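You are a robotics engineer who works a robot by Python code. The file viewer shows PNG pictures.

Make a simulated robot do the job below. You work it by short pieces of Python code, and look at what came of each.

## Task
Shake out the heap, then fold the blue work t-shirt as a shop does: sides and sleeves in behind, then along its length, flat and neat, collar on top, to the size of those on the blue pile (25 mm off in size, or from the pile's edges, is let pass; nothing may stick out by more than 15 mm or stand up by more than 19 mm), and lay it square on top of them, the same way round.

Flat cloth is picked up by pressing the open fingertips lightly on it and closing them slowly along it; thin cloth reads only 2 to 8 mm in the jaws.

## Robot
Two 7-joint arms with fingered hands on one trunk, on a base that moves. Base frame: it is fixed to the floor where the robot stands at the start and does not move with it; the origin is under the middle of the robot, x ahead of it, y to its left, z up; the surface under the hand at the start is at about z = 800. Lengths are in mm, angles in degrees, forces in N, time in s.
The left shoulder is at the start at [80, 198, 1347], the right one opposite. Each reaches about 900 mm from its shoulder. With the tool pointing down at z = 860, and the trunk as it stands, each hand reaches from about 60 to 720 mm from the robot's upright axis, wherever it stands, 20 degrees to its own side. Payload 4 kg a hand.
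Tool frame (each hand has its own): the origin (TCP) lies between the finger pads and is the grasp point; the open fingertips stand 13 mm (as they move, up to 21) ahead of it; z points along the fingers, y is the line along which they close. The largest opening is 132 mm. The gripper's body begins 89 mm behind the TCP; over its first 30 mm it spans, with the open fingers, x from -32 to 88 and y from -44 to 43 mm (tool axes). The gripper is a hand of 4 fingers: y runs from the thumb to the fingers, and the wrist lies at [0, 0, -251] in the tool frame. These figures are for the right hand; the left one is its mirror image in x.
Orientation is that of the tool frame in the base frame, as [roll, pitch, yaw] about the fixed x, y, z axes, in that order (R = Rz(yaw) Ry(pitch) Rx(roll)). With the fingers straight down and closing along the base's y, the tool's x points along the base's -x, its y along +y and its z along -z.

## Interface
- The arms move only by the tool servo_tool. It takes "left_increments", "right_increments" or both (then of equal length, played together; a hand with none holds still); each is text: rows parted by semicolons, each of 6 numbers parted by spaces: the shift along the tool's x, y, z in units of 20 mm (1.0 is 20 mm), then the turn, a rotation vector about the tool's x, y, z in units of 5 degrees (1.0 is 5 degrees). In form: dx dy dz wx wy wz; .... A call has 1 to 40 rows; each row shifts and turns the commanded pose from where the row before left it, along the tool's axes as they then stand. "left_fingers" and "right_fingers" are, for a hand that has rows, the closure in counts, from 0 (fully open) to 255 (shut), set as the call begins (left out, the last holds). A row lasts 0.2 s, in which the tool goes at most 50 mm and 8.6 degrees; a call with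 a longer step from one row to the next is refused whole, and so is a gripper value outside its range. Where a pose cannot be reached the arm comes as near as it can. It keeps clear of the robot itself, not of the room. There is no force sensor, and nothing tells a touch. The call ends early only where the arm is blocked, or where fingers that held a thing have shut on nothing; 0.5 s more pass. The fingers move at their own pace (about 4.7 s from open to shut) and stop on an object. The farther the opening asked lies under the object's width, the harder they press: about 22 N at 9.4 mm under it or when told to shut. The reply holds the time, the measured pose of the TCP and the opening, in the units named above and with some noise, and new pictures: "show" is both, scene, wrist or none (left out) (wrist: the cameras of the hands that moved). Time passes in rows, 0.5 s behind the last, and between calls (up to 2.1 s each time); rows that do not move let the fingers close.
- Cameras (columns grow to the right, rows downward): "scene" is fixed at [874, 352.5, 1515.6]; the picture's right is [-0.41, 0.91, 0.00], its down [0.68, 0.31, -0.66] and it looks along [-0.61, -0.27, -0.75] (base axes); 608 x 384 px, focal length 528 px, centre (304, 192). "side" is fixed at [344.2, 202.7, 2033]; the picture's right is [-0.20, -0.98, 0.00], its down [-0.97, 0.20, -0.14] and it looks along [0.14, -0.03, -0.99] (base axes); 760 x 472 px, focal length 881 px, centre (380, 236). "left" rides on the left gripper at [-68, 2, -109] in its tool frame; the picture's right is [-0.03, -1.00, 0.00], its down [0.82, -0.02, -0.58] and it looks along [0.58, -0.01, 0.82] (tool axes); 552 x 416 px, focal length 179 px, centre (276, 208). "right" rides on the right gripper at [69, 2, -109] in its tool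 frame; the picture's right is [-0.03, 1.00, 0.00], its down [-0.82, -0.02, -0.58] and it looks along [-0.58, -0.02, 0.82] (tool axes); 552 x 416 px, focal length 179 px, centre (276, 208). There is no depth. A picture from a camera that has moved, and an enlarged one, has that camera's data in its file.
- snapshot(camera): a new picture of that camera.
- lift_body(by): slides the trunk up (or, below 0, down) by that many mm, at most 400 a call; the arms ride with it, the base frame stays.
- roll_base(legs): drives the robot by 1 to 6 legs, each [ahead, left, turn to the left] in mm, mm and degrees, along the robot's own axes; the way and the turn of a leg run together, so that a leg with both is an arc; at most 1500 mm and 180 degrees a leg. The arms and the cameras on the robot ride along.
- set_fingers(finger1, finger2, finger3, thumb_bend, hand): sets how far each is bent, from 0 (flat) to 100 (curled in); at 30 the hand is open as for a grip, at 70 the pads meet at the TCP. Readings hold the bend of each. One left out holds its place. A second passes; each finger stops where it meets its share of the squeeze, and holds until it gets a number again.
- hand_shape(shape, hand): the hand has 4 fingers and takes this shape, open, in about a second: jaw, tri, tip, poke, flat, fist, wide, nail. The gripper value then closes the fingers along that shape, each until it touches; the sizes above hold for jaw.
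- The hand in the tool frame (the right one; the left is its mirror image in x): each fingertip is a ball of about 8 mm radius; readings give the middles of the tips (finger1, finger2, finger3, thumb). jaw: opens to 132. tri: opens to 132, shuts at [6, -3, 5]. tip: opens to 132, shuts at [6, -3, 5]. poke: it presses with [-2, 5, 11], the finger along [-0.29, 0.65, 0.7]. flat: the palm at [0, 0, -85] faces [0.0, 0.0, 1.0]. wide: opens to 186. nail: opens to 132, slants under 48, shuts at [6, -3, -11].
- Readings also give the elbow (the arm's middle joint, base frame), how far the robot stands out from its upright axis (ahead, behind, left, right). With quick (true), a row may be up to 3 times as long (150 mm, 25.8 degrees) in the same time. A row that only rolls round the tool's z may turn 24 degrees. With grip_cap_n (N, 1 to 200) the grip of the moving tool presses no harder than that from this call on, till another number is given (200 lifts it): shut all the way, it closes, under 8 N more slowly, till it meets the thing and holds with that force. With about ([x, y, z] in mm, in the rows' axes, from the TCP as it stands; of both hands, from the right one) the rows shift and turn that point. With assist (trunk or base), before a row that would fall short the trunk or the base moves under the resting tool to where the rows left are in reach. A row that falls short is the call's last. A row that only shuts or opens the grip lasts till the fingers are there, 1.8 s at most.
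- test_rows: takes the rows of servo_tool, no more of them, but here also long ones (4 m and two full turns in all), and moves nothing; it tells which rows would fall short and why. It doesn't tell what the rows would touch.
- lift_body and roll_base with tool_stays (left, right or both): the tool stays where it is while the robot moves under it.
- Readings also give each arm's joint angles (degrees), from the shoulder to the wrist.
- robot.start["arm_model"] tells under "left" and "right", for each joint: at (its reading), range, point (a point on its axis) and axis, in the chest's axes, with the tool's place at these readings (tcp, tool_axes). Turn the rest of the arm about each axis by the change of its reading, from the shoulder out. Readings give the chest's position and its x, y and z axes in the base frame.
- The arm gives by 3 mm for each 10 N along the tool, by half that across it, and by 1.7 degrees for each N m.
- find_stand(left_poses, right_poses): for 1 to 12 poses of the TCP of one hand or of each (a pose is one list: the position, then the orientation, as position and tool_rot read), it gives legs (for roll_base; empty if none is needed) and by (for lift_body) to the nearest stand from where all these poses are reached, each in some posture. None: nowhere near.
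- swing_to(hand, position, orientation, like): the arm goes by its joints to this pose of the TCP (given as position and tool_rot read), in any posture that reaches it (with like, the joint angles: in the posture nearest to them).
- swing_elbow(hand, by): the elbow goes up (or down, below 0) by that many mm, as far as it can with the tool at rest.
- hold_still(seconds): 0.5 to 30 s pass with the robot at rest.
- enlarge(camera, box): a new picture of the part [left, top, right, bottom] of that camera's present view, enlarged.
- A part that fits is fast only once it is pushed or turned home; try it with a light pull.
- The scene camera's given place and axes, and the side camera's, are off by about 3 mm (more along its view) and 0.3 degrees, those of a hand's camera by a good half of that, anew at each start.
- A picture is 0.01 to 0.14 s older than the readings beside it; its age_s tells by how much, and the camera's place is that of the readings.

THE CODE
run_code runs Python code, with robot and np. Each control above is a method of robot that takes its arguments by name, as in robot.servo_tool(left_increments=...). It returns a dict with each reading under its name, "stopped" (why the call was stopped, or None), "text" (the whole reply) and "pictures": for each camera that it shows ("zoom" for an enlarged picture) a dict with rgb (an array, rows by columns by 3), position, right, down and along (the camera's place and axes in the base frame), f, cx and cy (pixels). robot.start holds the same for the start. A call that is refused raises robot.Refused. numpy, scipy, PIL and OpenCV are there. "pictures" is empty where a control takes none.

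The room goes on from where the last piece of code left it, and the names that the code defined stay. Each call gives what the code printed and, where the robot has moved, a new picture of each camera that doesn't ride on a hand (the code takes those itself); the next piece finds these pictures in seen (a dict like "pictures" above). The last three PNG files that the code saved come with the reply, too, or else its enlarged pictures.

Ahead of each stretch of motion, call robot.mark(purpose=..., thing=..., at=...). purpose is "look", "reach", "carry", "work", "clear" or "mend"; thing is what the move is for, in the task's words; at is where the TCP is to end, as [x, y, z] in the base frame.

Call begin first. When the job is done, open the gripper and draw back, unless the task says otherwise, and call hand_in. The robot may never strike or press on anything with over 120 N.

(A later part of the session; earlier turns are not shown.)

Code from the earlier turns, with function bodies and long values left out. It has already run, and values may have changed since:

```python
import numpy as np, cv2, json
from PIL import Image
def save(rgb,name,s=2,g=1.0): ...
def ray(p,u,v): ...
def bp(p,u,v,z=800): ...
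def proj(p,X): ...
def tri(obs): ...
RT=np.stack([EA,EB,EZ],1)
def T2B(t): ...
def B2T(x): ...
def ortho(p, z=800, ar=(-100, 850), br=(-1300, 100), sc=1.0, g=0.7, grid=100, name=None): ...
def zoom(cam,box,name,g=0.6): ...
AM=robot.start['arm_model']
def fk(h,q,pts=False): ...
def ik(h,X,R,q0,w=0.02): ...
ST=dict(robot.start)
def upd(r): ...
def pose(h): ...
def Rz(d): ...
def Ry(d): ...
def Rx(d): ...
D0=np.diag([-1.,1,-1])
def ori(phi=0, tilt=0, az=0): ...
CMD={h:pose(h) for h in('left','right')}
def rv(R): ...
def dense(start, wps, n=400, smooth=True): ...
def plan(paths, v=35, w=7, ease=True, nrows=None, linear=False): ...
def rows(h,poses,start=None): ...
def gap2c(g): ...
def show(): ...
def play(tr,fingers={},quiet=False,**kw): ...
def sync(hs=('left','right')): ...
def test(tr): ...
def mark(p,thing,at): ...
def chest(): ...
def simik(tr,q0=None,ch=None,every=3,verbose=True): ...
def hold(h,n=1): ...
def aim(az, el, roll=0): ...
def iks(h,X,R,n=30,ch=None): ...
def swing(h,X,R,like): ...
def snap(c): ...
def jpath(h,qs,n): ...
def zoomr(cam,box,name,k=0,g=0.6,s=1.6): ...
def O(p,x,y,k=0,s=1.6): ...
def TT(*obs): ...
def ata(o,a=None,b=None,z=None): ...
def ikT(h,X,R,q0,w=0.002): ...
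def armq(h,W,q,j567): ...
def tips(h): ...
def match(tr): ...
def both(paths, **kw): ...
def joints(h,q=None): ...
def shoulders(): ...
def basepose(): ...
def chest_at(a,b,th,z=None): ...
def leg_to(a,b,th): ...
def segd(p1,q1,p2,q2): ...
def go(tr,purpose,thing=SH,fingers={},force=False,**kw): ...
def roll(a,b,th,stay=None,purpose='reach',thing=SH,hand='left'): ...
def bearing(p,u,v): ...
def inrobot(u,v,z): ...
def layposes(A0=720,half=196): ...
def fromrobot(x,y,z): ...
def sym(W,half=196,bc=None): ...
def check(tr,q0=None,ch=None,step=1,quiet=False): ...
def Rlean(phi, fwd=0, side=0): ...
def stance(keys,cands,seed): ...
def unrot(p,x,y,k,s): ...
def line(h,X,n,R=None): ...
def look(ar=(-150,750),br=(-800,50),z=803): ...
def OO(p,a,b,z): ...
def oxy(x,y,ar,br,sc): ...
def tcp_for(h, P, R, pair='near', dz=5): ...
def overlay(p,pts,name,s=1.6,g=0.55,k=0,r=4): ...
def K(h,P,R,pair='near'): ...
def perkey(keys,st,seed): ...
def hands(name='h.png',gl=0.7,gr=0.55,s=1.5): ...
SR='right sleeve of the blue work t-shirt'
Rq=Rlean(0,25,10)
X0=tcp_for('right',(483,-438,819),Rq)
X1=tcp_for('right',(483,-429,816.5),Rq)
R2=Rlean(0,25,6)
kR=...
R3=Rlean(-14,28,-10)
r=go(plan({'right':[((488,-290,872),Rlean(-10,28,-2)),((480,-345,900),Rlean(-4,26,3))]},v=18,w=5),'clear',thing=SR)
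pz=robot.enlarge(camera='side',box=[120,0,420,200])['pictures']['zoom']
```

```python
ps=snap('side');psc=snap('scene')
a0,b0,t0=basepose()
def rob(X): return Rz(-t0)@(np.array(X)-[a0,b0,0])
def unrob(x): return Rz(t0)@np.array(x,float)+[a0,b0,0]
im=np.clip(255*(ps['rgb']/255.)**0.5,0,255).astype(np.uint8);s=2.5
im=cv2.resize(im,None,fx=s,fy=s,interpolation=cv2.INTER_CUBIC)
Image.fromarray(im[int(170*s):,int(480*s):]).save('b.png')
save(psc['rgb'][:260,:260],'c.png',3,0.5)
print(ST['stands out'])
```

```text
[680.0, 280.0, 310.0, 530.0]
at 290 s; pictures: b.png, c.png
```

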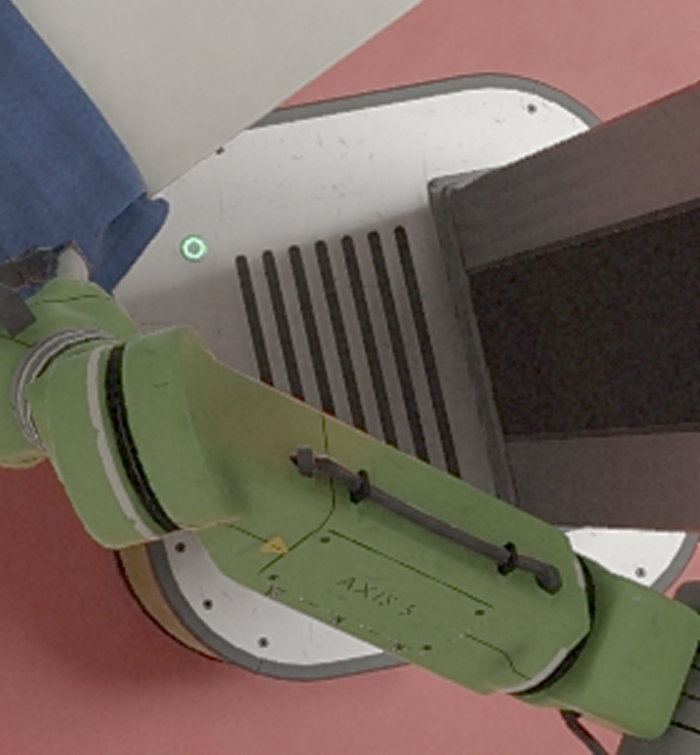

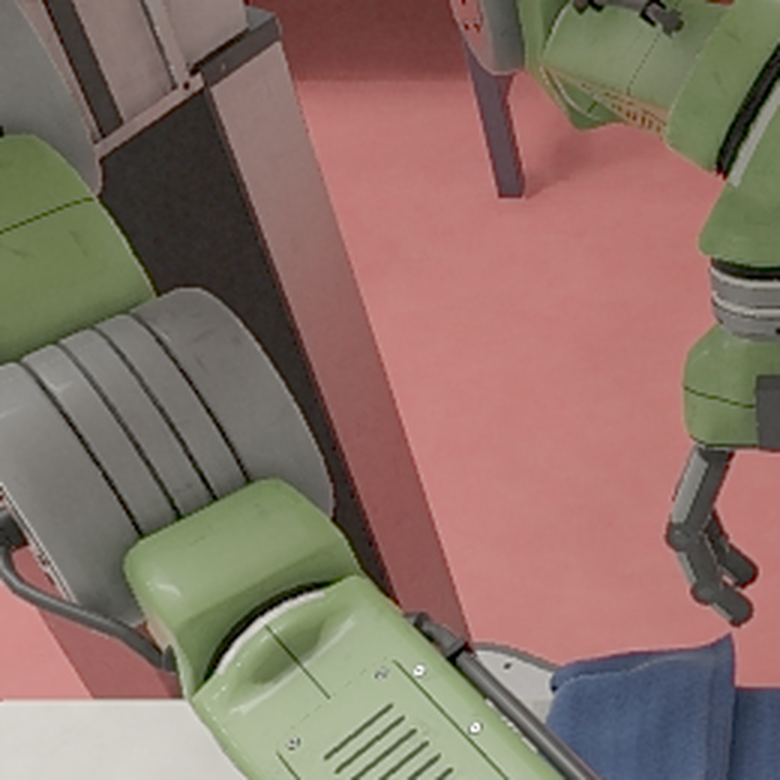

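```python
def sp(x,y): return (ps,480+x/2.5,170+y/2.5)
for z in (200,250,300):
    print(z,[rob(ata(sp(x,y),z=z))[:2].round() for x,y in [(430,185),(505,510),(470,270),(505,438),(150,545),(310,678),(490,75),(250,120)]])
# vertical edge of the column's black strip in the scene camera: intersect with the robot's plane y=const
for nm,(x,y) in {'strip L top':(205,90),'col L top':(277,42),'strip L low':(385,580),'col L low':(470,640),'col R low':(92,695)}.items():
    print(nm,[rob(ata((psc,x/3,y/3),z=z)).round() for z in (500,700,900,1000)])
```

```text
200 [array([ -76., -143.]), array([-76., 131.]), array([-93., -67.]), array([-90.,  74.]), array([217., 106.]), array([111., 234.]), array([-147., -226.]), array([  61., -224.])]
250 [array([ -59., -139.]), array([-60., 128.]), array([-76., -65.]), array([-73.,  72.]), array([225., 103.]), array([122., 228.]), array([-128., -220.]), array([  74., -218.])]
300 [array([ -43., -135.]), array([-43., 124.]), array([-59., -64.]), array([-56.,  70.]), array([234., 100.]), array([134., 221.]), array([-110., -213.]), array([  87., -212.])]
strip L top [array([-779.,  618.,  500.]), array([-489.,  392.,  700.]), array([-199.,  166.,  900.]), array([ -54.,   53., 1000.])]
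col L top [array([-775.,  740.,  500.]), array([-486.,  490.,  700.]), array([-197.,  240.,  900.]), array([ -52.,  115., 1000.])]
strip L low [array([-101.,   87.,  500.]), array([ 55., -35., 700.]), array([ 211., -156.,  900.]), array([ 290., -216., 1000.])]
col L low [array([  4.,  63., 500.]), array([140., -53., 700.]), array([ 275., -170.,  900.]), array([ 343., -228., 1000.])]
col R low [array([-236., -115.,  500.]), array([ -53., -196.,  700.]), array([ 130., -278.,  900.]), array([ 221., -319., 1000.])]
at 290 s; pictures: none, as the robot has not moved
```

```python
print(np.array(AM['right']['range']).round());print(np.array(AM['left']['range']).round())
def Rp(phi,fwd,side=0): return Ry(-fwd)@Rx(side)@Rz(phi)@D0
def two(a,z,fwd,phi,lean=0,bl=-247,br=-461):
    return {'left':(np.array([a,bl,z],float),Rp(phi,fwd,-lean)),'right':(np.array([a,br,z],float),Rp(phi,fwd,lean))}
def cat(L): return {h:[k[h] for k in L] for h in('left','right')}
def multi(keys,st,seeds,n=6):
    res={}
    ch=chest_at(*st);cp,cR=ch
    rng=np.random.default_rng(0)
    for h in('left','right'):
        lo,hi=np.array(AM[h]['range']).T;out=[]
        for t in range(n):
            q=np.array(seeds[h],float)+(0 if t==0 else rng.normal(0,1,7)*[15,15,15,10,30,10,90]);q=np.clip(q,lo+5,hi-5)
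            x,r=keys[h][0]
            for _ in range(3): q,e,ea=ik(h,cR.T@(T2B(x)-cp),cR.T@RT@r,q)
            out.append((round(max(e,ea),1),q.round()))
        res[h]=out
    return res
seed={'left':[-40,30,20,30,20,-100,-60],'right':[40,30,20,30,20,-100,-60]}
for phi in (90,-90):
    res=multi(cat([two(600,816,3,phi,8)]),(-90,-355,0,1200),seed)
    print('phi',phi)
    for h in res:
        for o in res[h]: print(h,o)
```

```text
[[-107.  107.]
 [ -66.  124.]
 [ -26.   95.]
 [   2.  147.]
 [-164.  164.]
 [-164.  164.]
 [-172.  172.]]
[[-107.  107.]
 [ -66.  124.]
 [ -26.   95.]
 [   2.  147.]
 [-164.  164.]
 [-164.  164.]
 [-172.  172.]]
phi 90
left (np.float64(0.0), array([  -5.,   48.,   19.,   32.,   47., -116., -135.]))
left (np.float64(0.0), array([  -5.,   49.,   14.,   37.,   48., -119., -134.]))
left (np.float64(0.0), array([  -5.,   49.,   14.,   37.,   48., -119., -134.]))
left (np.float64(0.0), array([  -5.,   48.,   20.,   31.,   46., -116., -135.]))
left (np.float64(0.0), array([  -5.,   47.,   25.,   25.,   45., -113., -137.]))
left (np.float64(0.0), array([  -5.,   50.,   13.,   38.,   48., -119., -134.]))
right (np.float64(0.0), array([  -5.,   48.,   19.,   32.,   47., -116., -135.]))
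right (np.float64(68.2), array([  4.,  86., -23.,   5.,  46., -73., 169.]))
right (np.float64(68.2), array([  4.,  86., -23.,   5.,  46., -73., 169.]))
right (np.float64(68.2), array([  4.,  86., -23.,   5.,  46., -73., 169.]))
right (np.float64(68.2), array([  4.,  86., -23.,   5.,  46., -73., 169.]))
right (np.float64(0.0), array([  -5.,   48.,   20.,   31.,   46., -116., -135.]))
phi -90
left (np.float64(0.0), array([  -5.,   48.,   36.,    5.,   40., -103.,   37.]))
left (np.float64(0.0), array([  -5.,   46.,   29.,   19.,   43., -110.,   41.]))
left (np.float64(0.0), array([  -5.,   47.,   34.,   10.,   41., -106.,   38.]))
left (np.float64(0.0), array([  -5.,   48.,   36.,    5.,   40., -103.,   37.]))
left (np.float64(254.8), array([ -21.,   41.,  -12.,  104.,   97., -161., -169.]))
left (np.float64(0.0), array([  -5.,   48.,   36.,    5.,   40., -103.,   37.]))
right (np.float64(0.0), array([  -5.,   48.,   36.,    5.,   40., -103.,   37.]))
right (np.float64(0.0), array([  -5.,   49.,   15.,   36.,   47., -118.,   46.]))
right (np.float64(0.0), array([  -5.,   47.,   21.,   29.,   46., -115.,   44.]))
right (np.float64(0.0), array([  -5.,   47.,   25.,   25.,   45., -113.,   43.]))
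right (np.float64(0.0), array([  -5.,   49.,   15.,   36.,   47., -118.,   46.]))
right (np.float64(0.0), array([  -5.,   48.,   36.,    5.,   40., -103.,   37.]))
at 290 s; pictures: none, as the robot has not moved
```

```python
def twoB(b,z,fwd,phi,al=143,ar=357,psi=90):
    R=Rz(psi)@Rp(phi,fwd)
    return {'left':(np.array([al,b,z],float),R),'right':(np.array([ar,b,z],float),R)}
def perkey2(keys,st,seed,pr=True):
    ch=chest_at(*st);q=seed;out=[];worst=[1e4,0,1e4,1e4,99]
    for i in range(len(keys['left'])):
        for _ in range(2):
            check({h:[keys[h][i]] for h in keys},q0=q,ch=ch,quiet=True);q={h:check.q[h].copy() for h in q}
        W=check.W
        v=(check.d,max(W[h]['err'] for h in W),min(W[h]['body'] for h in W),min(W[h]['marg'] for h in W),min(W[h]['j2'] for h in W))
        worst=[min(worst[0],v[0]),max(worst[1],v[1]),min(worst[2],v[2]),min(worst[3],v[3]),min(worst[4],v[4])]
        out.append('%d/%d/%d/%d/%d'%v)
    if pr: print(st,' '.join(out),q['left'].round(),q['right'].round())
    return q,worst
for phi,j7 in ((90,-135),(-90,45)):
    print('phi',phi)
    s0={h:[-5,48,19,32,47,-116,j7] for h in('left','right')}
    q,_=perkey2(cat([two(600,816,3,phi,5),two(500,915,15,phi,5),two(400,1010,30,phi,5),two(290,1100,45,phi,5)]),(-90,-355,0,1220),s0)
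    for zt in (1220,1340):
        q2,_=perkey2(cat([two(290,1100,50,phi,5),two(140,960,52,phi,5),two(-10,830,55,phi,0),two(-35,815,60,phi,0),two(140,1000,50,phi,0),two(200,1180,45,phi,0)]),(-480,-355,0,zt),q)
```

```text
phi 90
(-90, -355, 0, 1220) 214/0/328/35/49 213/0/251/23/4 213/0/226/13/-25 214/0/246/3/-47 [ -29.  -48.   87.  122.   54. -160.  -97.] [ -29.  -48.   87.  122.   53. -160.  -96.]
(-480, -355, 0, 1220) 214/0/302/29/33 213/0/238/29/-6 213/0/246/40/-35 213/0/257/49/-39 213/0/241/36/-3 213/0/291/28/30 [ -12.   30.   59.   62.   42. -135. -123.] [ -12.   30.   59.   62.   42. -135. -123.]
(-480, -355, 0, 1340) 214/0/282/22/22 214/0/231/20/-12 213/0/244/47/-32 213/0/253/65/-33 213/0/235/29/-9 213/0/265/39/14 [ -12.   14.   52.   74.   32. -118. -132.] [ -12.   15.   52.   74.   31. -118. -132.]
phi -90
(-90, -355, 0, 1220) 214/0/328/51/49 213/0/251/23/4 213/0/226/13/-25 214/0/246/3/-47 [ -29.  -48.   87.  122.   54. -160.   83.] [ -29.  -48.   87.  122.   53. -160.   84.]
(-480, -355, 0, 1220) 214/0/302/60/33 213/0/238/66/-6 213/0/246/80/-35 213/0/257/75/-39 213/0/241/54/-3 213/0/291/28/30 [ -12.   30.   59.   62.   42. -135.   57.] [ -12.   30.   59.   62.   42. -135.   57.]
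(-480, -355, 0, 1340) 214/0/282/78/22 214/0/231/92/-12 213/0/244/80/-32 213/0/253/75/-33 213/0/236/79/-9 213/0/265/45/14 [ -12.   14.   52.   74.   32. -118.   48.] [ -12.   15.   52.   74.   31. -118.   48.]
at 290 s; pictures: none, as the robot has not moved
```

```python
import itertools,time
t_=time.time()
for phi,j7 in ((90,-132),(-90,48)):
    keys=cat([twoB(-640,1190,45,phi),twoB(-790,1000,45,phi),twoB(-925,850,50,phi),twoB(-985,870,50,phi)])
    s0={h:[-12,14,52,74,32,-118,j7] for h in('left','right')}
    out=[]
    for a,b,th in itertools.product((-150,-230),(-1000,-1100,-1200),(30,45,60,75)):
        q,w=perkey2(keys,(a,b,th,1340),s0,pr=False);out.append((w,(a,b,th)))
    out.sort(key=lambda o:(round(o[0][1]),-min(o[0][0]-140,o[0][2]-150,3*o[0][3],3*(o[0][4]+50))))
    print('phi',phi)
    for o in out[:6]: print(np.round(o[0]),o[1])
print(time.time()-t_)
```

```text
phi 90
[ 28.  78. 115.   3.   4.] (-150, -1100, 75)
[ 15.  78. 156.   3. -21.] (-150, -1000, 45)
[  9.  81. 147.   3.  -6.] (-150, -1100, 60)
[ 63.  86. 208.   3. -14.] (-150, -1200, 45)
[ 18.  86. 185.   3. -36.] (-150, -1000, 30)
[ 74.  87. 227.   3. -27.] (-150, -1200, 30)
phi -90
[ 89.   0. 227.   3. -27.] (-150, -1200, 30)
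[ 70.   0. 208.  11. -14.] (-150, -1200, 45)
[ 58.   0. 225.  18.   3.] (-230, -1200, 45)
[ 42.   0. 184.  21. -20.] (-150, -1200, 60)
[ 35.   0. 203.  25.  -4.] (-230, -1200, 60)
[ 20.   0. 172.  11.  -7.] (-230, -1100, 60)
13.076413869857788
at 290 s; pictures: none, as the robot has not moved
```

```python
def twoB(b,z,fwd,lean=0,al=143,ar=357,psi=90,phi=-90):
    return {'left':(np.array([al,b,z],float),Rz(psi)@Rp(phi,fwd,-lean)),'right':(np.array([ar,b,z],float),Rz(psi)@Rp(phi,fwd,lean))}
s0={h:[-12,14,52,74,32,-118,48] for h in('left','right')}
t_=time.time()
for fwd,lean in ((30,0),(30,12),(45,12)):
    keys=cat([twoB(-660,1170,45,lean),twoB(-790,1000,(45+fwd)/2,lean),twoB(-925,850,fwd,lean),twoB(-975,875,fwd,lean)])
    out=[]
    for a,b,th in itertools.product((-120,-200),(-1150,-1250,-1330),(30,45,60,75)):
        q,w=perkey2(keys,(a,b,th,1340),s0,pr=False);out.append((w,(a,b,th)))
    out.sort(key=lambda o:(round(o[0][1]),-min(o[0][0]-140,o[0][2]-150,3*o[0][3],3*(o[0][4]+50))))
    print('fwd',fwd,'lean',lean)
    for o in out[:5]: print(np.round(o[0]),o[1])
    perkey2(keys,out[0][1]+(1340,),s0)
print(time.time()-t_)
```

```text
fwd 30 lean 0
[162.   0. 239.  37. -20.] (-120, -1330, 45)
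[152.   0. 229.  42.  -8.] (-120, -1330, 60)
[147.   0. 224.  22. -35.] (-120, -1250, 30)
[141.   0. 229.  26. -23.] (-120, -1250, 45)
[135.   0. 202.  45. -16.] (-120, -1330, 75)
(-120, -1330, 45, 1340) 193/0/275/37/17 185/0/239/40/-6 170/0/245/48/-16 162/0/247/38/-20 [ -40.  -20.   45.   81.   14. -126.  122.] [  -3.    8.   15.   86.   52. -103.   -8.]
fwd 30 lean 12
[206.   0. 240.  47. -17.] (-120, -1330, 60)
[188.   0. 239.  35. -29.] (-120, -1250, 45)
[179.   0. 223.  41.  -9.] (-120, -1330, 75)
[165.   0. 216.  39. -20.] (-120, -1250, 60)
[151.   0. 230.  41.   8.] (-200, -1330, 75)
(-120, -1330, 60, 1340) 213/0/273/51/21 214/0/244/56/-2 214/0/247/57/-13 206/0/239/46/-17 [ -49.  -17.   39.   85.    7. -106.  106.] [  21.    1.   26.   79.   70. -117.   -9.]
fwd 45 lean 12
[177.   0. 235.  49. -16.] (-120, -1330, 60)
[156.   0. 238.  35. -25.] (-120, -1250, 45)
[143.   0. 216.  40. -11.] (-120, -1330, 75)
[123.   0. 210.  36. -16.] (-120, -1250, 60)
[117.   0. 211.  39.   6.] (-200, -1330, 75)
(-120, -1330, 60, 1340) 213/0/273/51/21 214/0/244/63/-4 202/0/240/57/-13 177/0/235/49/-15 [ -58.  -16.   32.   84.  -12. -101.  112.] [  27.   -2.   19.   85.   77. -104.  -25.]
16.73711061477661
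at 290 s; pictures: none, as the robot has not moved
```

```python
def two(a,z,fwd,lean=0,bl=-247,br=-461,da=0):
    return {'left':(np.array([a+da,bl,z],float),Rp(90,fwd,-lean)),'right':(np.array([a,br,z],float),Rp(-90,fwd,lean))}
s0={'left':[-5,48,19,32,47,-116,-135],'right':[-5,48,19,32,47,-116,45]}
for a0,zt in((-75,1253),(-60,1280),(-60,1253),(-50,1300)):
    q,_=perkey2(cat([two(612,850,2,5),two(610,816,0,5),two(500,915,18,5),two(380,1020,38,5)]),(a0,-355,0,zt),s0)
    perkey2(cat([two(380,1020,38,5),two(290,1100,48,5),two(140,960,52,5),two(-10,830,55,5),two(-40,815,55,10),two(140,1000,50,10),two(200,1180,45,10)]),(-460,-355,0,zt),q)
print('leg behind',ata((psc,170,65),z=0))
```

```text
(-75, -355, 0, 1253) 214/0/329/36/49 214/0/338/31/56 213/0/247/27/1 214/0/230/21/-26 [ -17.  -27.   57.  118.   50. -143. -113.] [ -17.  -27.   57.  118.   50. -143.   68.]
(-460, -355, 0, 1253) 214/0/341/22/58 213/0/300/32/32 214/0/239/28/-5 214/0/239/32/-33 213/0/234/21/-38 213/0/236/29/-6 213/0/280/29/21 [  -6.   21.   59.   72.   56. -135. -124.] [  -7.   21.   59.   72.   56. -135.   57.]
(-60, -355, 0, 1280) 213/0/319/35/43 214/0/329/31/50 213/0/242/30/-1 214/0/232/27/-29 [ -18.  -29.   50.  124.   45. -136. -116.] [ -19.  -29.   50.  124.   44. -136.   64.]
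(-460, -355, 0, 1280) 214/0/340/20/58 213/0/297/30/31 214/0/239/26/-5 214/0/239/32/-32 213/0/234/20/-36 213/0/236/26/-6 213/0/276/31/18 [  -6.   19.   54.   77.   54. -132. -126.] [  -7.   19.   54.   77.   54. -132.   54.]
(-60, -355, 0, 1253) 213/0/318/39/42 214/0/325/35/47 213/0/241/26/-3 214/0/232/21/-30 [ -18.  -30.   58.  120.   49. -143. -112.] [ -19.  -30.   58.  120.   49. -143.   68.]
(-460, -355, 0, 1253) 214/0/341/22/58 213/0/299/32/32 214/0/239/28/-5 214/0/239/32/-33 213/0/234/21/-39 213/0/236/29/-7 213/0/280/29/21 [  -6.   21.   59.   72.   56. -135. -124.] [  -7.   21.   59.   72.   56. -135.   56.]
(-50, -355, 0, 1300) 213/0/314/35/40 214/0/324/30/47 213/0/240/34/-3 214/0/233/33/-30 [ -19.  -31.   44.  128.   40. -130. -119.] [ -19.  -31.   44.  128.   40. -130.   61.]
(-460, -355, 0, 1300) 214/0/339/19/57 213/0/296/29/30 214/0/238/25/-5 214/0/238/33/-30 213/0/233/20/-35 213/0/236/24/-6 213/0/274/34/17 [  -6.   17.   51.   80.   52. -130. -127.] [  -7.   17.   51.   80.   52. -130.   53.]
leg behind [-1630.   -954.5     0. ]
at 290 s; pictures: none, as the robot has not moved
```

```python
r=roll(-70,-355,0,purpose='reach')
print(r['text'][:200])
pl,pr=hands()
ps=snap('side');ortho(ps,z=808,ar=(-100,700),br=(-800,-150),sc=1.4,g=0.5,grid=50,name='o.png')
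```

```text
leg [334.7, 212.3, -64.6] stopped None base [ -76.2 -353.3   -0.2] t 293.9
left [ 324.4 -410.8  889.5] err [334.4 -50.8  -0.5] 64.7 deg gap 35.6 q [-33.6, -22.2, 49.3, 83.7, 48.7, -119.2, -78.5]
right [ 546.7 -848.   900.1] err [  66.7 -503.     0.1] 64.7 deg gap 33.8 q [22.6, 18.8, 38.9, 39.2, 11.2, -90.3, -15.7]
clock: 293.9
left_position: [720.4, 158.0, 889.5]
left_tool_rot: [180.0, -16.2, -40.6]
left_finger_gap: 35.6
left_shape: jaw
left_bend: [60.0, 60.0, 60.0, 59.0]
left_fingertips: [[-18.2, 25.1, 5.3], [
at 294 s; pictures: scene, side, h.png, o.png
```

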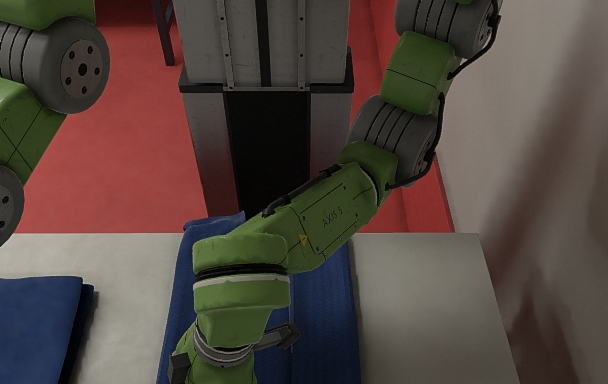

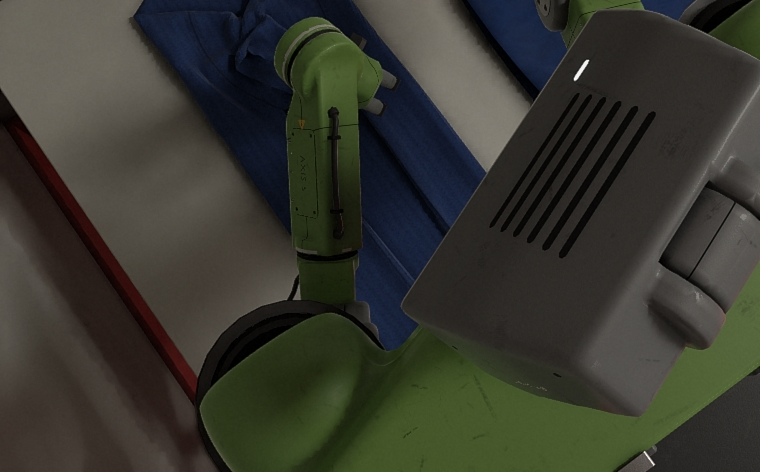

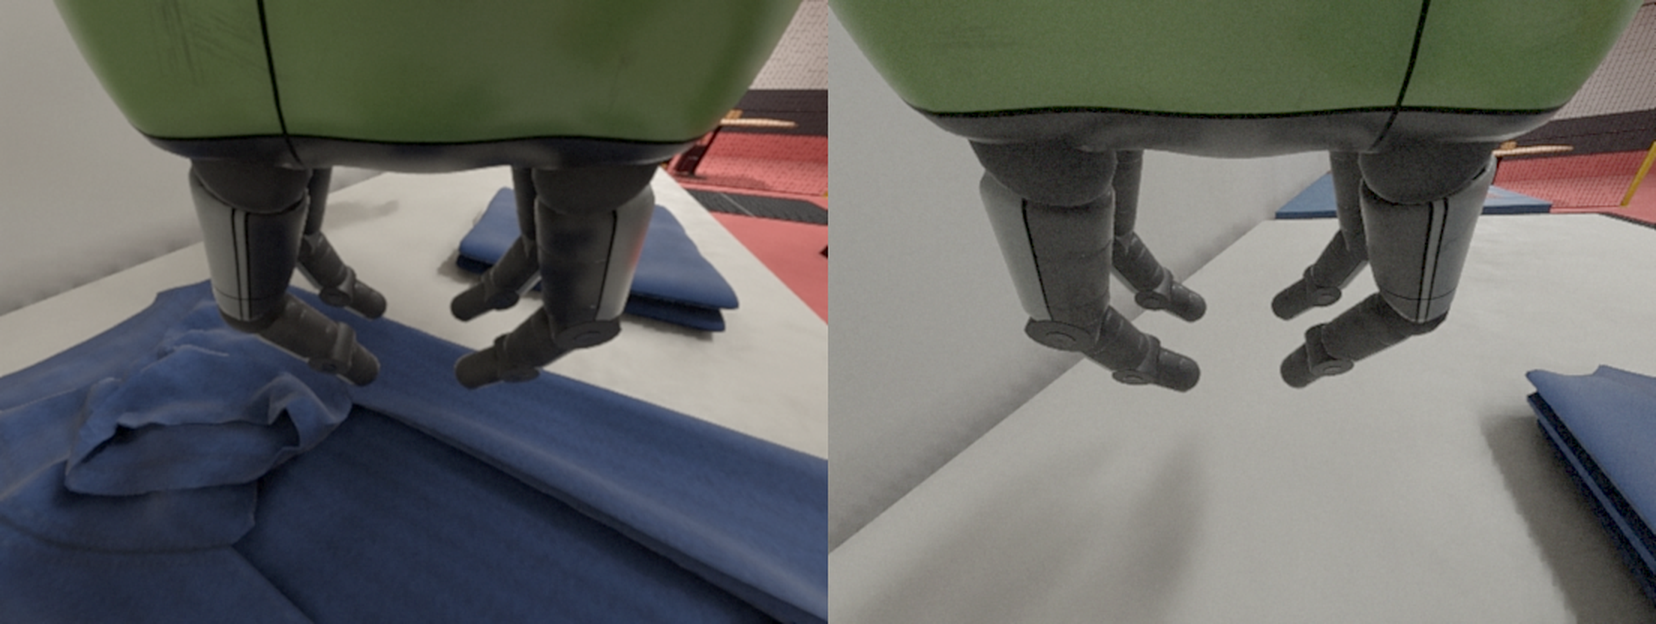

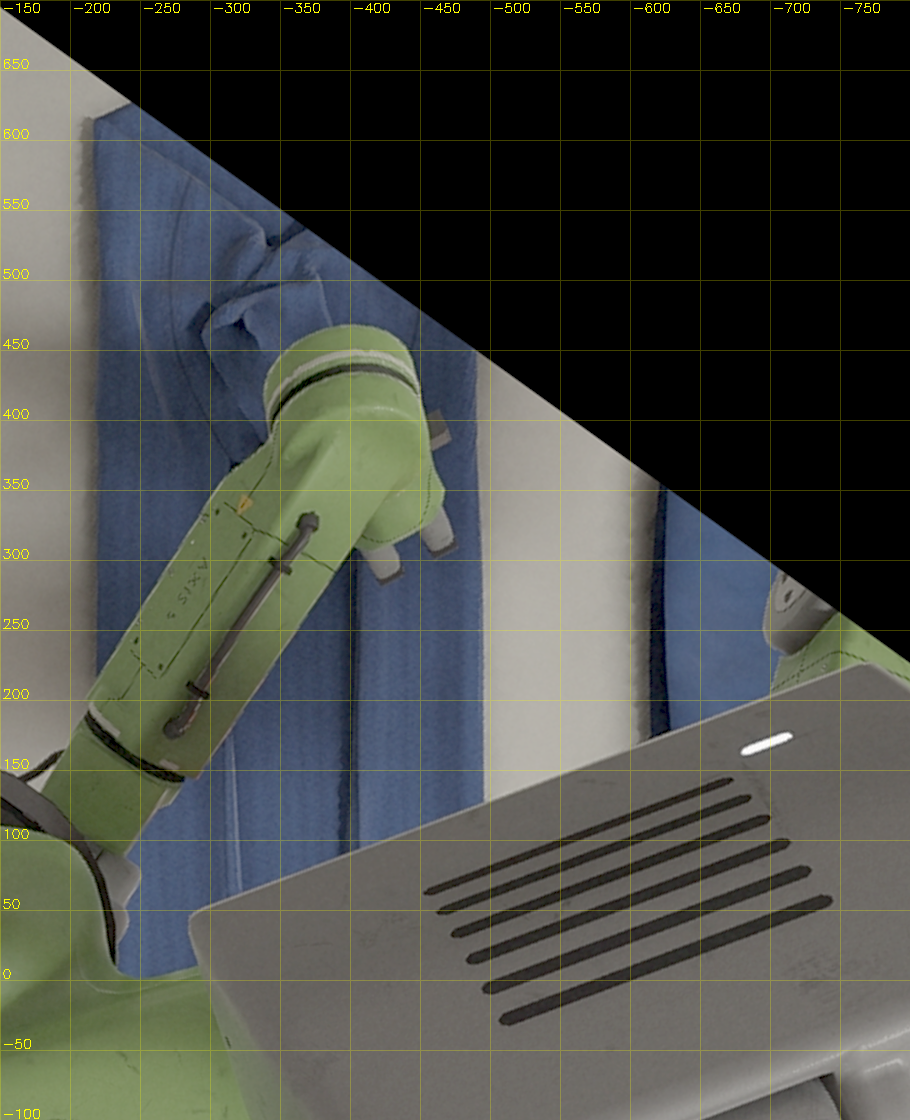

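```python
pzP1=zoomr('left',[45,180,265,310],'l.png',k=2,g=0.6,s=2.0)
pzP2=zoomr('right',[0,0,120,190],'r.png',k=2,g=0.55,s=2.0)
print(B2T(pzP1['position']),B2T(pzP2['position']))
```

```text
[ 281.7 -325.2  976.1] [ 503.7 -748.1  968.7]
at 294 s; pictures: l.png, r.png
```

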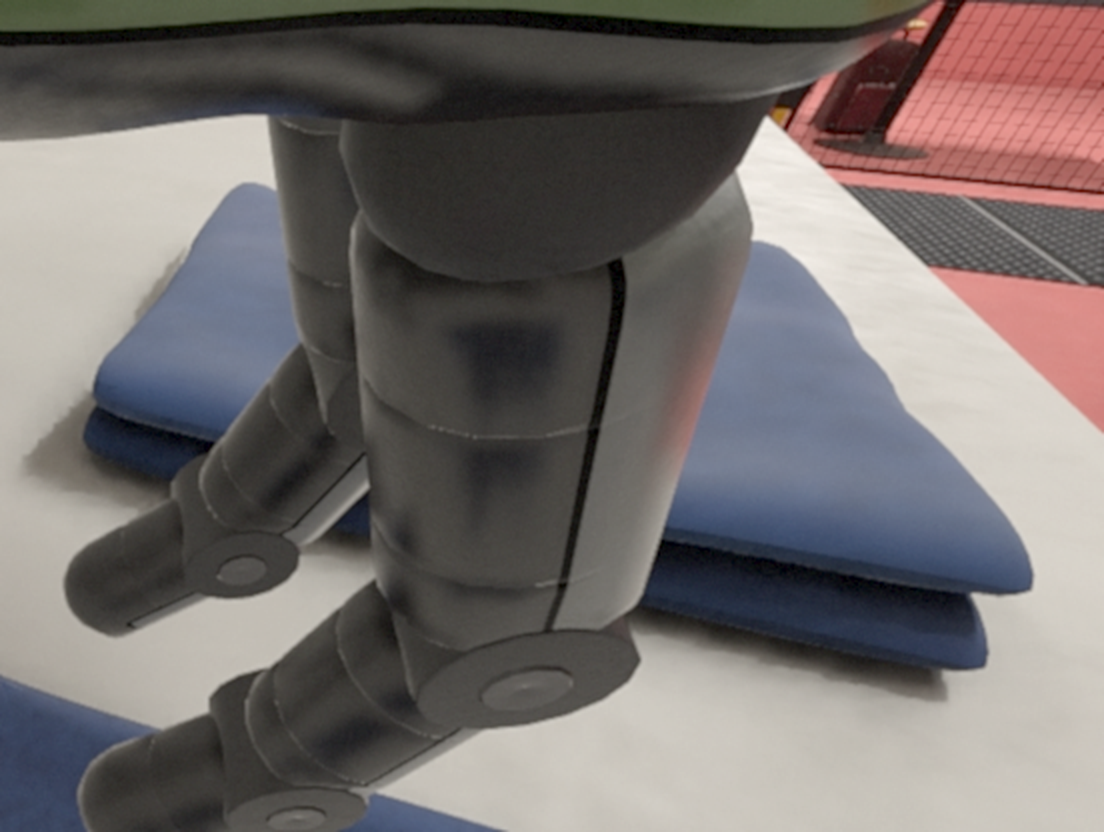

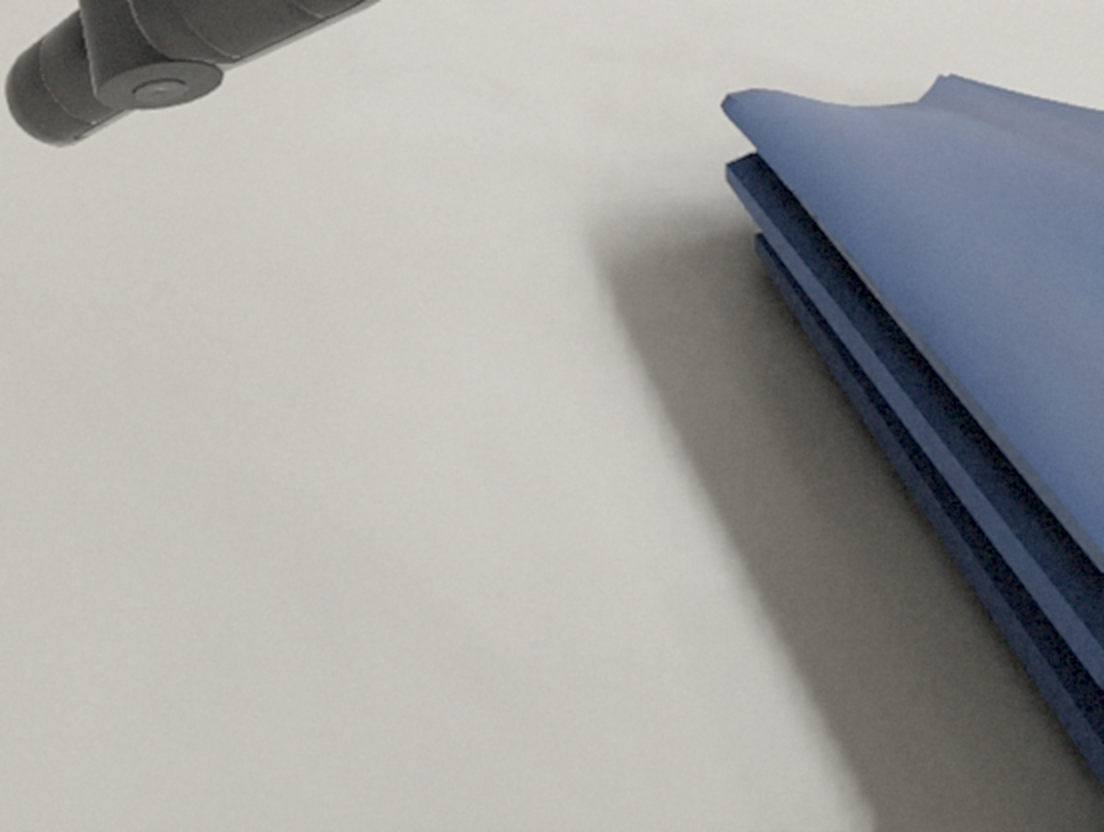

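```python
print('far shoulder',TT(O(pzP1,243,185,2,2.0),O(pzP2,735,93,2,2.0)))
pzS=zoomr('scene',[30,255,120,330],'s.png',k=0,g=0.5,s=1.8)
for z in (820,826,832,838):
    print(z,[ata(O(pzP1,x,y,2,2.0),z=z)[:2].round() for x,y in [(243,185),(96,385),(1030,580),(780,247)]],[ata(O(pzP2,x,y,2,2.0),z=z)[:2].round() for x,y in [(724,102),(942,76),(1100,568)]])
for z in (803,808,812):
    print('lower',z,[ata(O(pzP1,x,y,2,2.0),z=z)[:2].round() for x,y in [(84,435),(986,658)]],[ata(O(pzP2,x,y,2,2.0),z=z)[:2].round() for x,y in [(757,240),(1100,775)]])
```

```text
far shoulder (array([ 383.7, -938. ,  832.4]), [[0.5, -0.7], [-1.8, 1.5]])
820 [array([ 393., -995.]), array([ 378., -653.]), array([  93., -653.]), array([   95., -1000.])] [array([ 378., -950.]), array([ 328., -972.]), array([ 375., -852.])]
826 [array([ 388., -969.]), array([ 374., -641.]), array([ 100., -641.]), array([ 102., -974.])] [array([ 383., -941.]), array([ 335., -963.]), array([ 380., -848.])]
832 [array([ 384., -943.]), array([ 370., -628.]), array([ 107., -628.]), array([ 109., -949.])] [array([ 388., -933.]), array([ 342., -954.]), array([ 385., -844.])]
838 [array([ 380., -918.]), array([ 367., -615.]), array([ 115., -615.]), array([ 116., -923.])] [array([ 393., -925.]), array([ 350., -945.]), array([ 390., -839.])]
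lower 803 [array([ 377., -642.]), array([  99., -634.])] [array([ 377., -923.]), array([ 378., -834.])]
lower 808 [array([ 374., -633.]), array([ 104., -625.])] [array([ 381., -917.]), array([ 382., -831.])]
lower 812 [array([ 372., -626.]), array([ 108., -618.])] [array([ 384., -913.]), array([ 385., -829.])]
at 294 s; pictures: s.png
```

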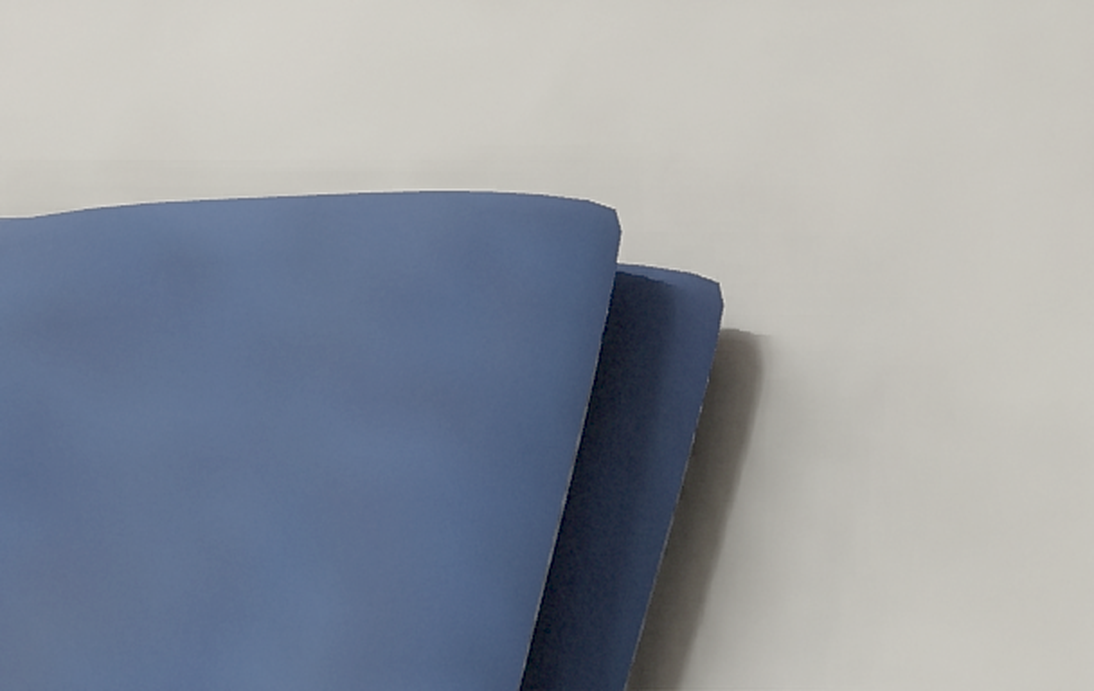

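```python
print('top near fold',TT(O(pzS,619,222,0,1.8),O(pzP1,1030,575,2,2.0)))
print('low near fold',TT(O(pzS,721,295,0,1.8),O(pzP1,986,650,2,2.0)))
print('scene fold edge',[ata(O(pzS,x,y,0,1.8),z=829).round() for x,y in [(620,235),(522,690)]],[ata(O(pzS,x,y,0,1.8),z=836).round() for x,y in [(450,191),(20,218)]])
t=both({'left':[((450,-330,935),Rp(105,12)),((606,-247,945),Rp(90,3,-5))],'right':[((575,-650,935),Rp(-80,10)),((600,-461,945),Rp(-90,3,5))]},v=40,w=7)
check(t);print(len(t['left']))
```

```text
top near fold (array([ 109.8, -631. ,  831.2]), [[4.6, -10.1], [9.2, 0.5]])
low near fold (array([ 112.1, -619.1,  812.7]), [[4.5, -10.6], [9.3, 0.8]])
scene fold edge [array([ 114., -632.,  829.]), array([ 196., -624.,  829.])] [array([ 110., -658.,  836.]), array([ 116., -727.,  836.])]
left end q [  -6.   44.   18.   37.   45. -118. -133.] {'err': 0, 'j2': -21, 'marg': 32, 'wb': -125, 'zmin': 1059, 'body': 242}
right end q [  -7.   40.   38.   15.   39. -108.   41.] {'err': 0, 'j2': 19, 'marg': 53, 'wb': -461, 'zmin': 1130, 'body': 292}
arms apart 214 OK
12
at 294 s; pictures: none, as the robot has not moved
```

```python
r=go(t,'reach',thing='shoulders of the blue work t-shirt',fingers={'left':gap2c(46),'right':gap2c(46)})
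if r:
    mark('reach','shoulders of the blue work t-shirt',CMD['left'][0]+[0,0,-70])
    r=upd(robot.lift_body(by=-70));sync();show();print(chest()[0])
    pl,pr=hands()
    i1=ortho(pl,z=808,ar=(520,700),br=(-360,-180),sc=4,g=0.6,grid=20)
    i2=ortho(pr,z=808,ar=(520,700),br=(-540,-360),sc=4,g=0.55,grid=20)
    Image.fromarray(np.hstack([i1,i2])).save('o.png')
```

```text
left end q [  -6.   44.   18.   37.   45. -118. -133.] {'err': 0, 'j2': -21, 'marg': 32, 'wb': -125, 'zmin': 1059, 'body': 242}
right end q [  -7.   40.   38.   15.   39. -108.   41.] {'err': 0, 'j2': 19, 'marg': 53, 'wb': -461, 'zmin': 1130, 'body': 292}
arms apart 214 OK
t 297.4 rows 12
left [ 605.7 -246.8  946.5] err [-0.3  0.2  1.5] 0.2 deg gap 47.5 q [-6.6, 41.7, 23.5, 35.2, 45.0, -119.1, -132.1]
right [ 600.  -460.7  944.7] err [-0.   0.3 -0.3] 0.4 deg gap 44.6 q [-6.9, 37.8, 41.2, 14.8, 39.7, -109.6, 41.8]
left [ 605.7 -246.9  875.9] err [0. 0. 0.] 0.0 deg gap 47.5 q [-6.6, 42.9, 19.7, 37.8, 45.2, -119.2, -132.0]
right [ 599.8 -460.7  875.9] err [0. 0. 0.] 0.0 deg gap 44.6 q [-6.9, 37.9, 39.9, 15.9, 39.7, -109.5, 41.7]
[ 336.6   50.2 1276.7]
at 299 s; pictures: scene, side, h.png, o.png
```

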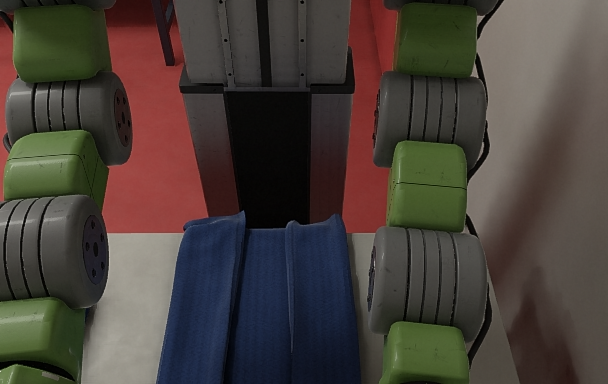

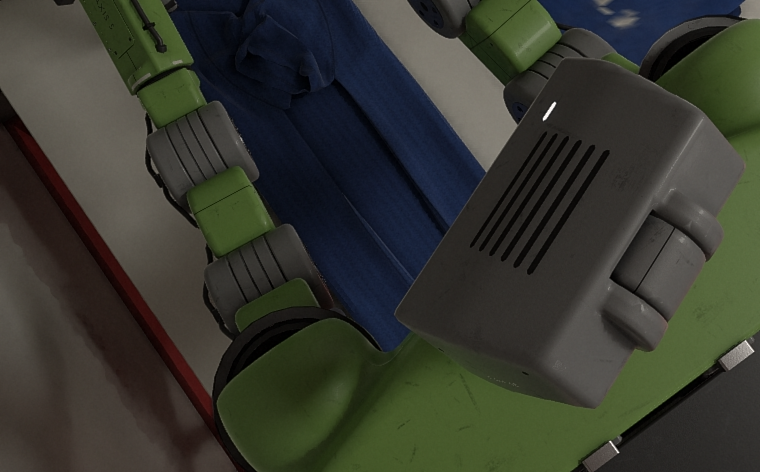

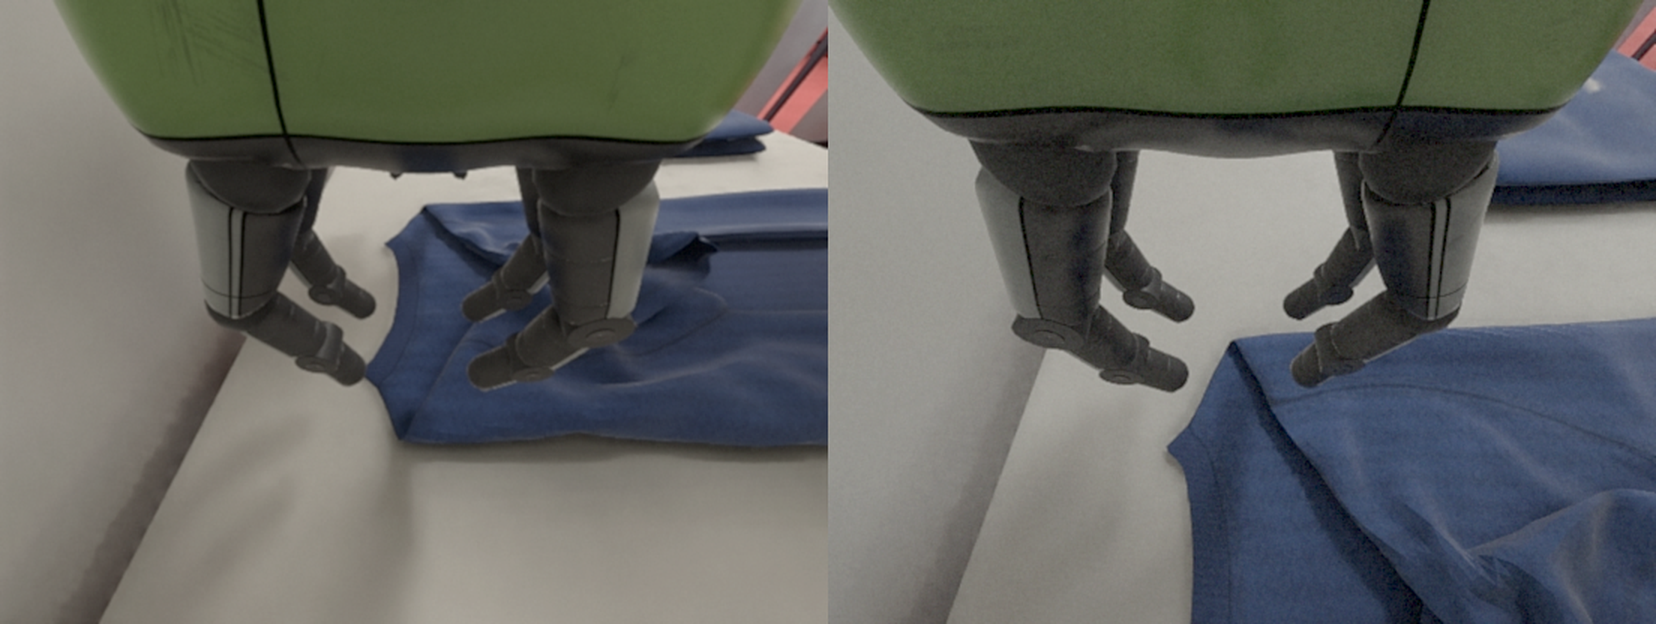

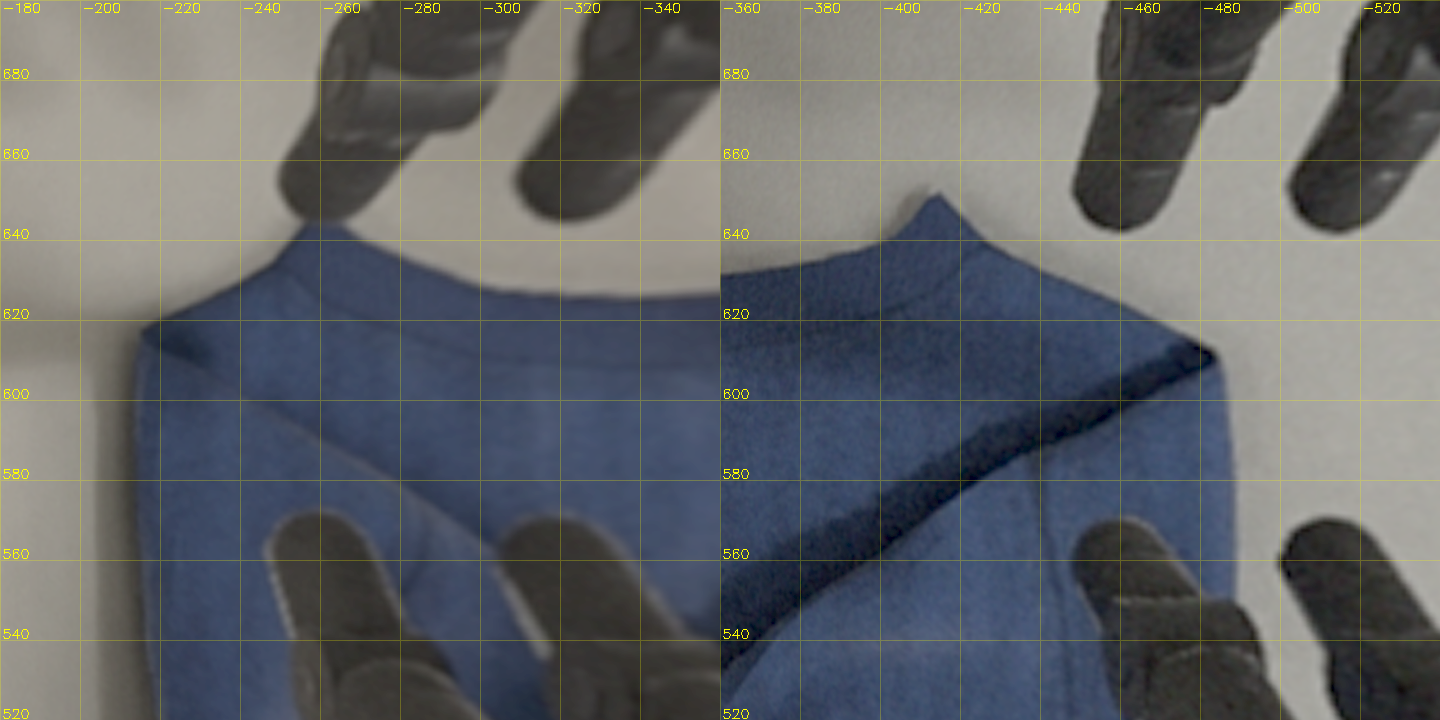

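```python
def two(a,z,fwd,lean=0,bl=-247,br=-452,da=6):
    return {'left':(np.array([a+da,bl,z],float),Rp(90,fwd,-lean)),'right':(np.array([a,br,z],float),Rp(-90,fwd,lean))}
s0={h:ST[h+'_joint angles'] for h in('left','right')}
for zt in(1277,1250,1232):
    q,_=perkey2(cat([two(611,832,-2,2),two(611,816,-2,2),two(588,816,0,2),two(500,905,18,2),two(385,1015,38,2)]),(-76,-353,0,zt),s0)
    q,_=perkey2(cat([two(611,816,-2,2)]),(-76,-353,0,zt),s0)
```

```text
(-76, -353, 0, 1277) 206/6/352/28/72 207/9/351/27/71 203/5/357/21/85 144/115/351/28/91 8/235/322/53/99 [ -23.  102.  -23.    5.   17. -104. -119.] [ -25.  101.  -23.    5.   16. -105.   65.]
(-76, -353, 0, 1277) 207/9/351/27/71 [  -8.   71.  -12.   19.   30.  -94. -145.] [ -8.  71. -12.  19.  31. -94.  36.]
(-76, -353, 0, 1250) 205/1/348/30/67 205/4/353/29/73 202/10/357/23/87 142/118/350/30/94 8/236/322/53/99 [ -22.  106.  -23.    5.   21. -109. -119.] [ -24.  106.  -23.    5.   20. -110.   65.]
(-76, -353, 0, 1250) 205/4/353/29/73 [  -8.   74.  -12.   19.   32.  -98. -143.] [ -8.  73. -12.  19.  32. -98.  38.]
(-76, -353, 0, 1232) 205/0/344/33/63 205/1/348/30/67 204/10/318/24/43 218/117/245/28/-1 221/234/239/20/-29 [ -22.  108.  -23.    5.   24. -112. -118.] [ -22.  -29.   67.  110.   44. -143.   69.]
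(-76, -353, 0, 1232) 205/1/348/30/67 [  -8.   75.  -12.   19.   33. -100. -142.] [  -8.   67.    1.   15.   34. -103.   40.]
at 299 s; pictures: none, as the robot has not moved
```

```python
SS='shoulders of the blue work t-shirt'
r=roll(-41,-353,0,stay='both',purpose='reach',thing=SS)
k1=two(611,830,-2,2);k2=two(611,816,-2,2)
t=plan(cat([k1,k2]),v=12,w=4)
r=go(t,'reach',thing=SS)
if r:
    pl,pr=hands()
    print(tips('left'),tips('right'))
```

```text
leg [35.1, 0.4, 0.2] stopped None base [ -40.5 -353.3   -0.1] t 300.6
left [ 605.6 -247.6  875.5] err [-0.1 -0.6 -0.4] 0.2 deg gap 47.5 q [-7.3, 30.5, 29.8, 45.5, 50.1, -127.4, -126.4]
right [ 600.2 -461.2  874.8] err [ 0.4 -0.5 -1.1] 0.3 deg gap 44.6 q [-7.1, 23.8, 54.3, 19.3, 42.4, -114.8, 45.3]
left end q [  -8.   47.   11.   32.   39. -112. -135.] {'err': 0, 'j2': 32, 'marg': 37, 'wb': -156, 'zmin': 1067, 'body': 300}
right end q [  -9.   43.   28.   14.   35. -104.   42.] {'err': 0, 'j2': 26, 'marg': 50, 'wb': -452, 'zmin': 1067, 'body': 290}
arms apart 205 OK
t 302.7 rows 8
left [ 616.9 -247.   817.5] err [-0.1 -0.   1.5] 0.2 deg gap 47.5 q [-8.2, 44.9, 15.9, 29.7, 39.1, -112.6, -135.1]
right [ 611.1 -451.9  817.7] err [0.1 0.1 1.7] 0.2 deg gap 45.0 q [-8.8, 41.3, 32.4, 11.1, 34.9, -104.3, 41.4]
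[[ 586.1 -229.7  813.1]
 [ 585.9 -265.4  815.1]
 [ 647.7 -264.9  812.2]
 [ 647.9 -228.6  810.5]] [[ 642.  -434.3  812.5]
 [ 642.1 -470.4  810.7]
 [ 580.4 -469.6  813.7]
 [ 580.9 -434.8  814.7]]
at 303 s; pictures: scene, side, h.png
```

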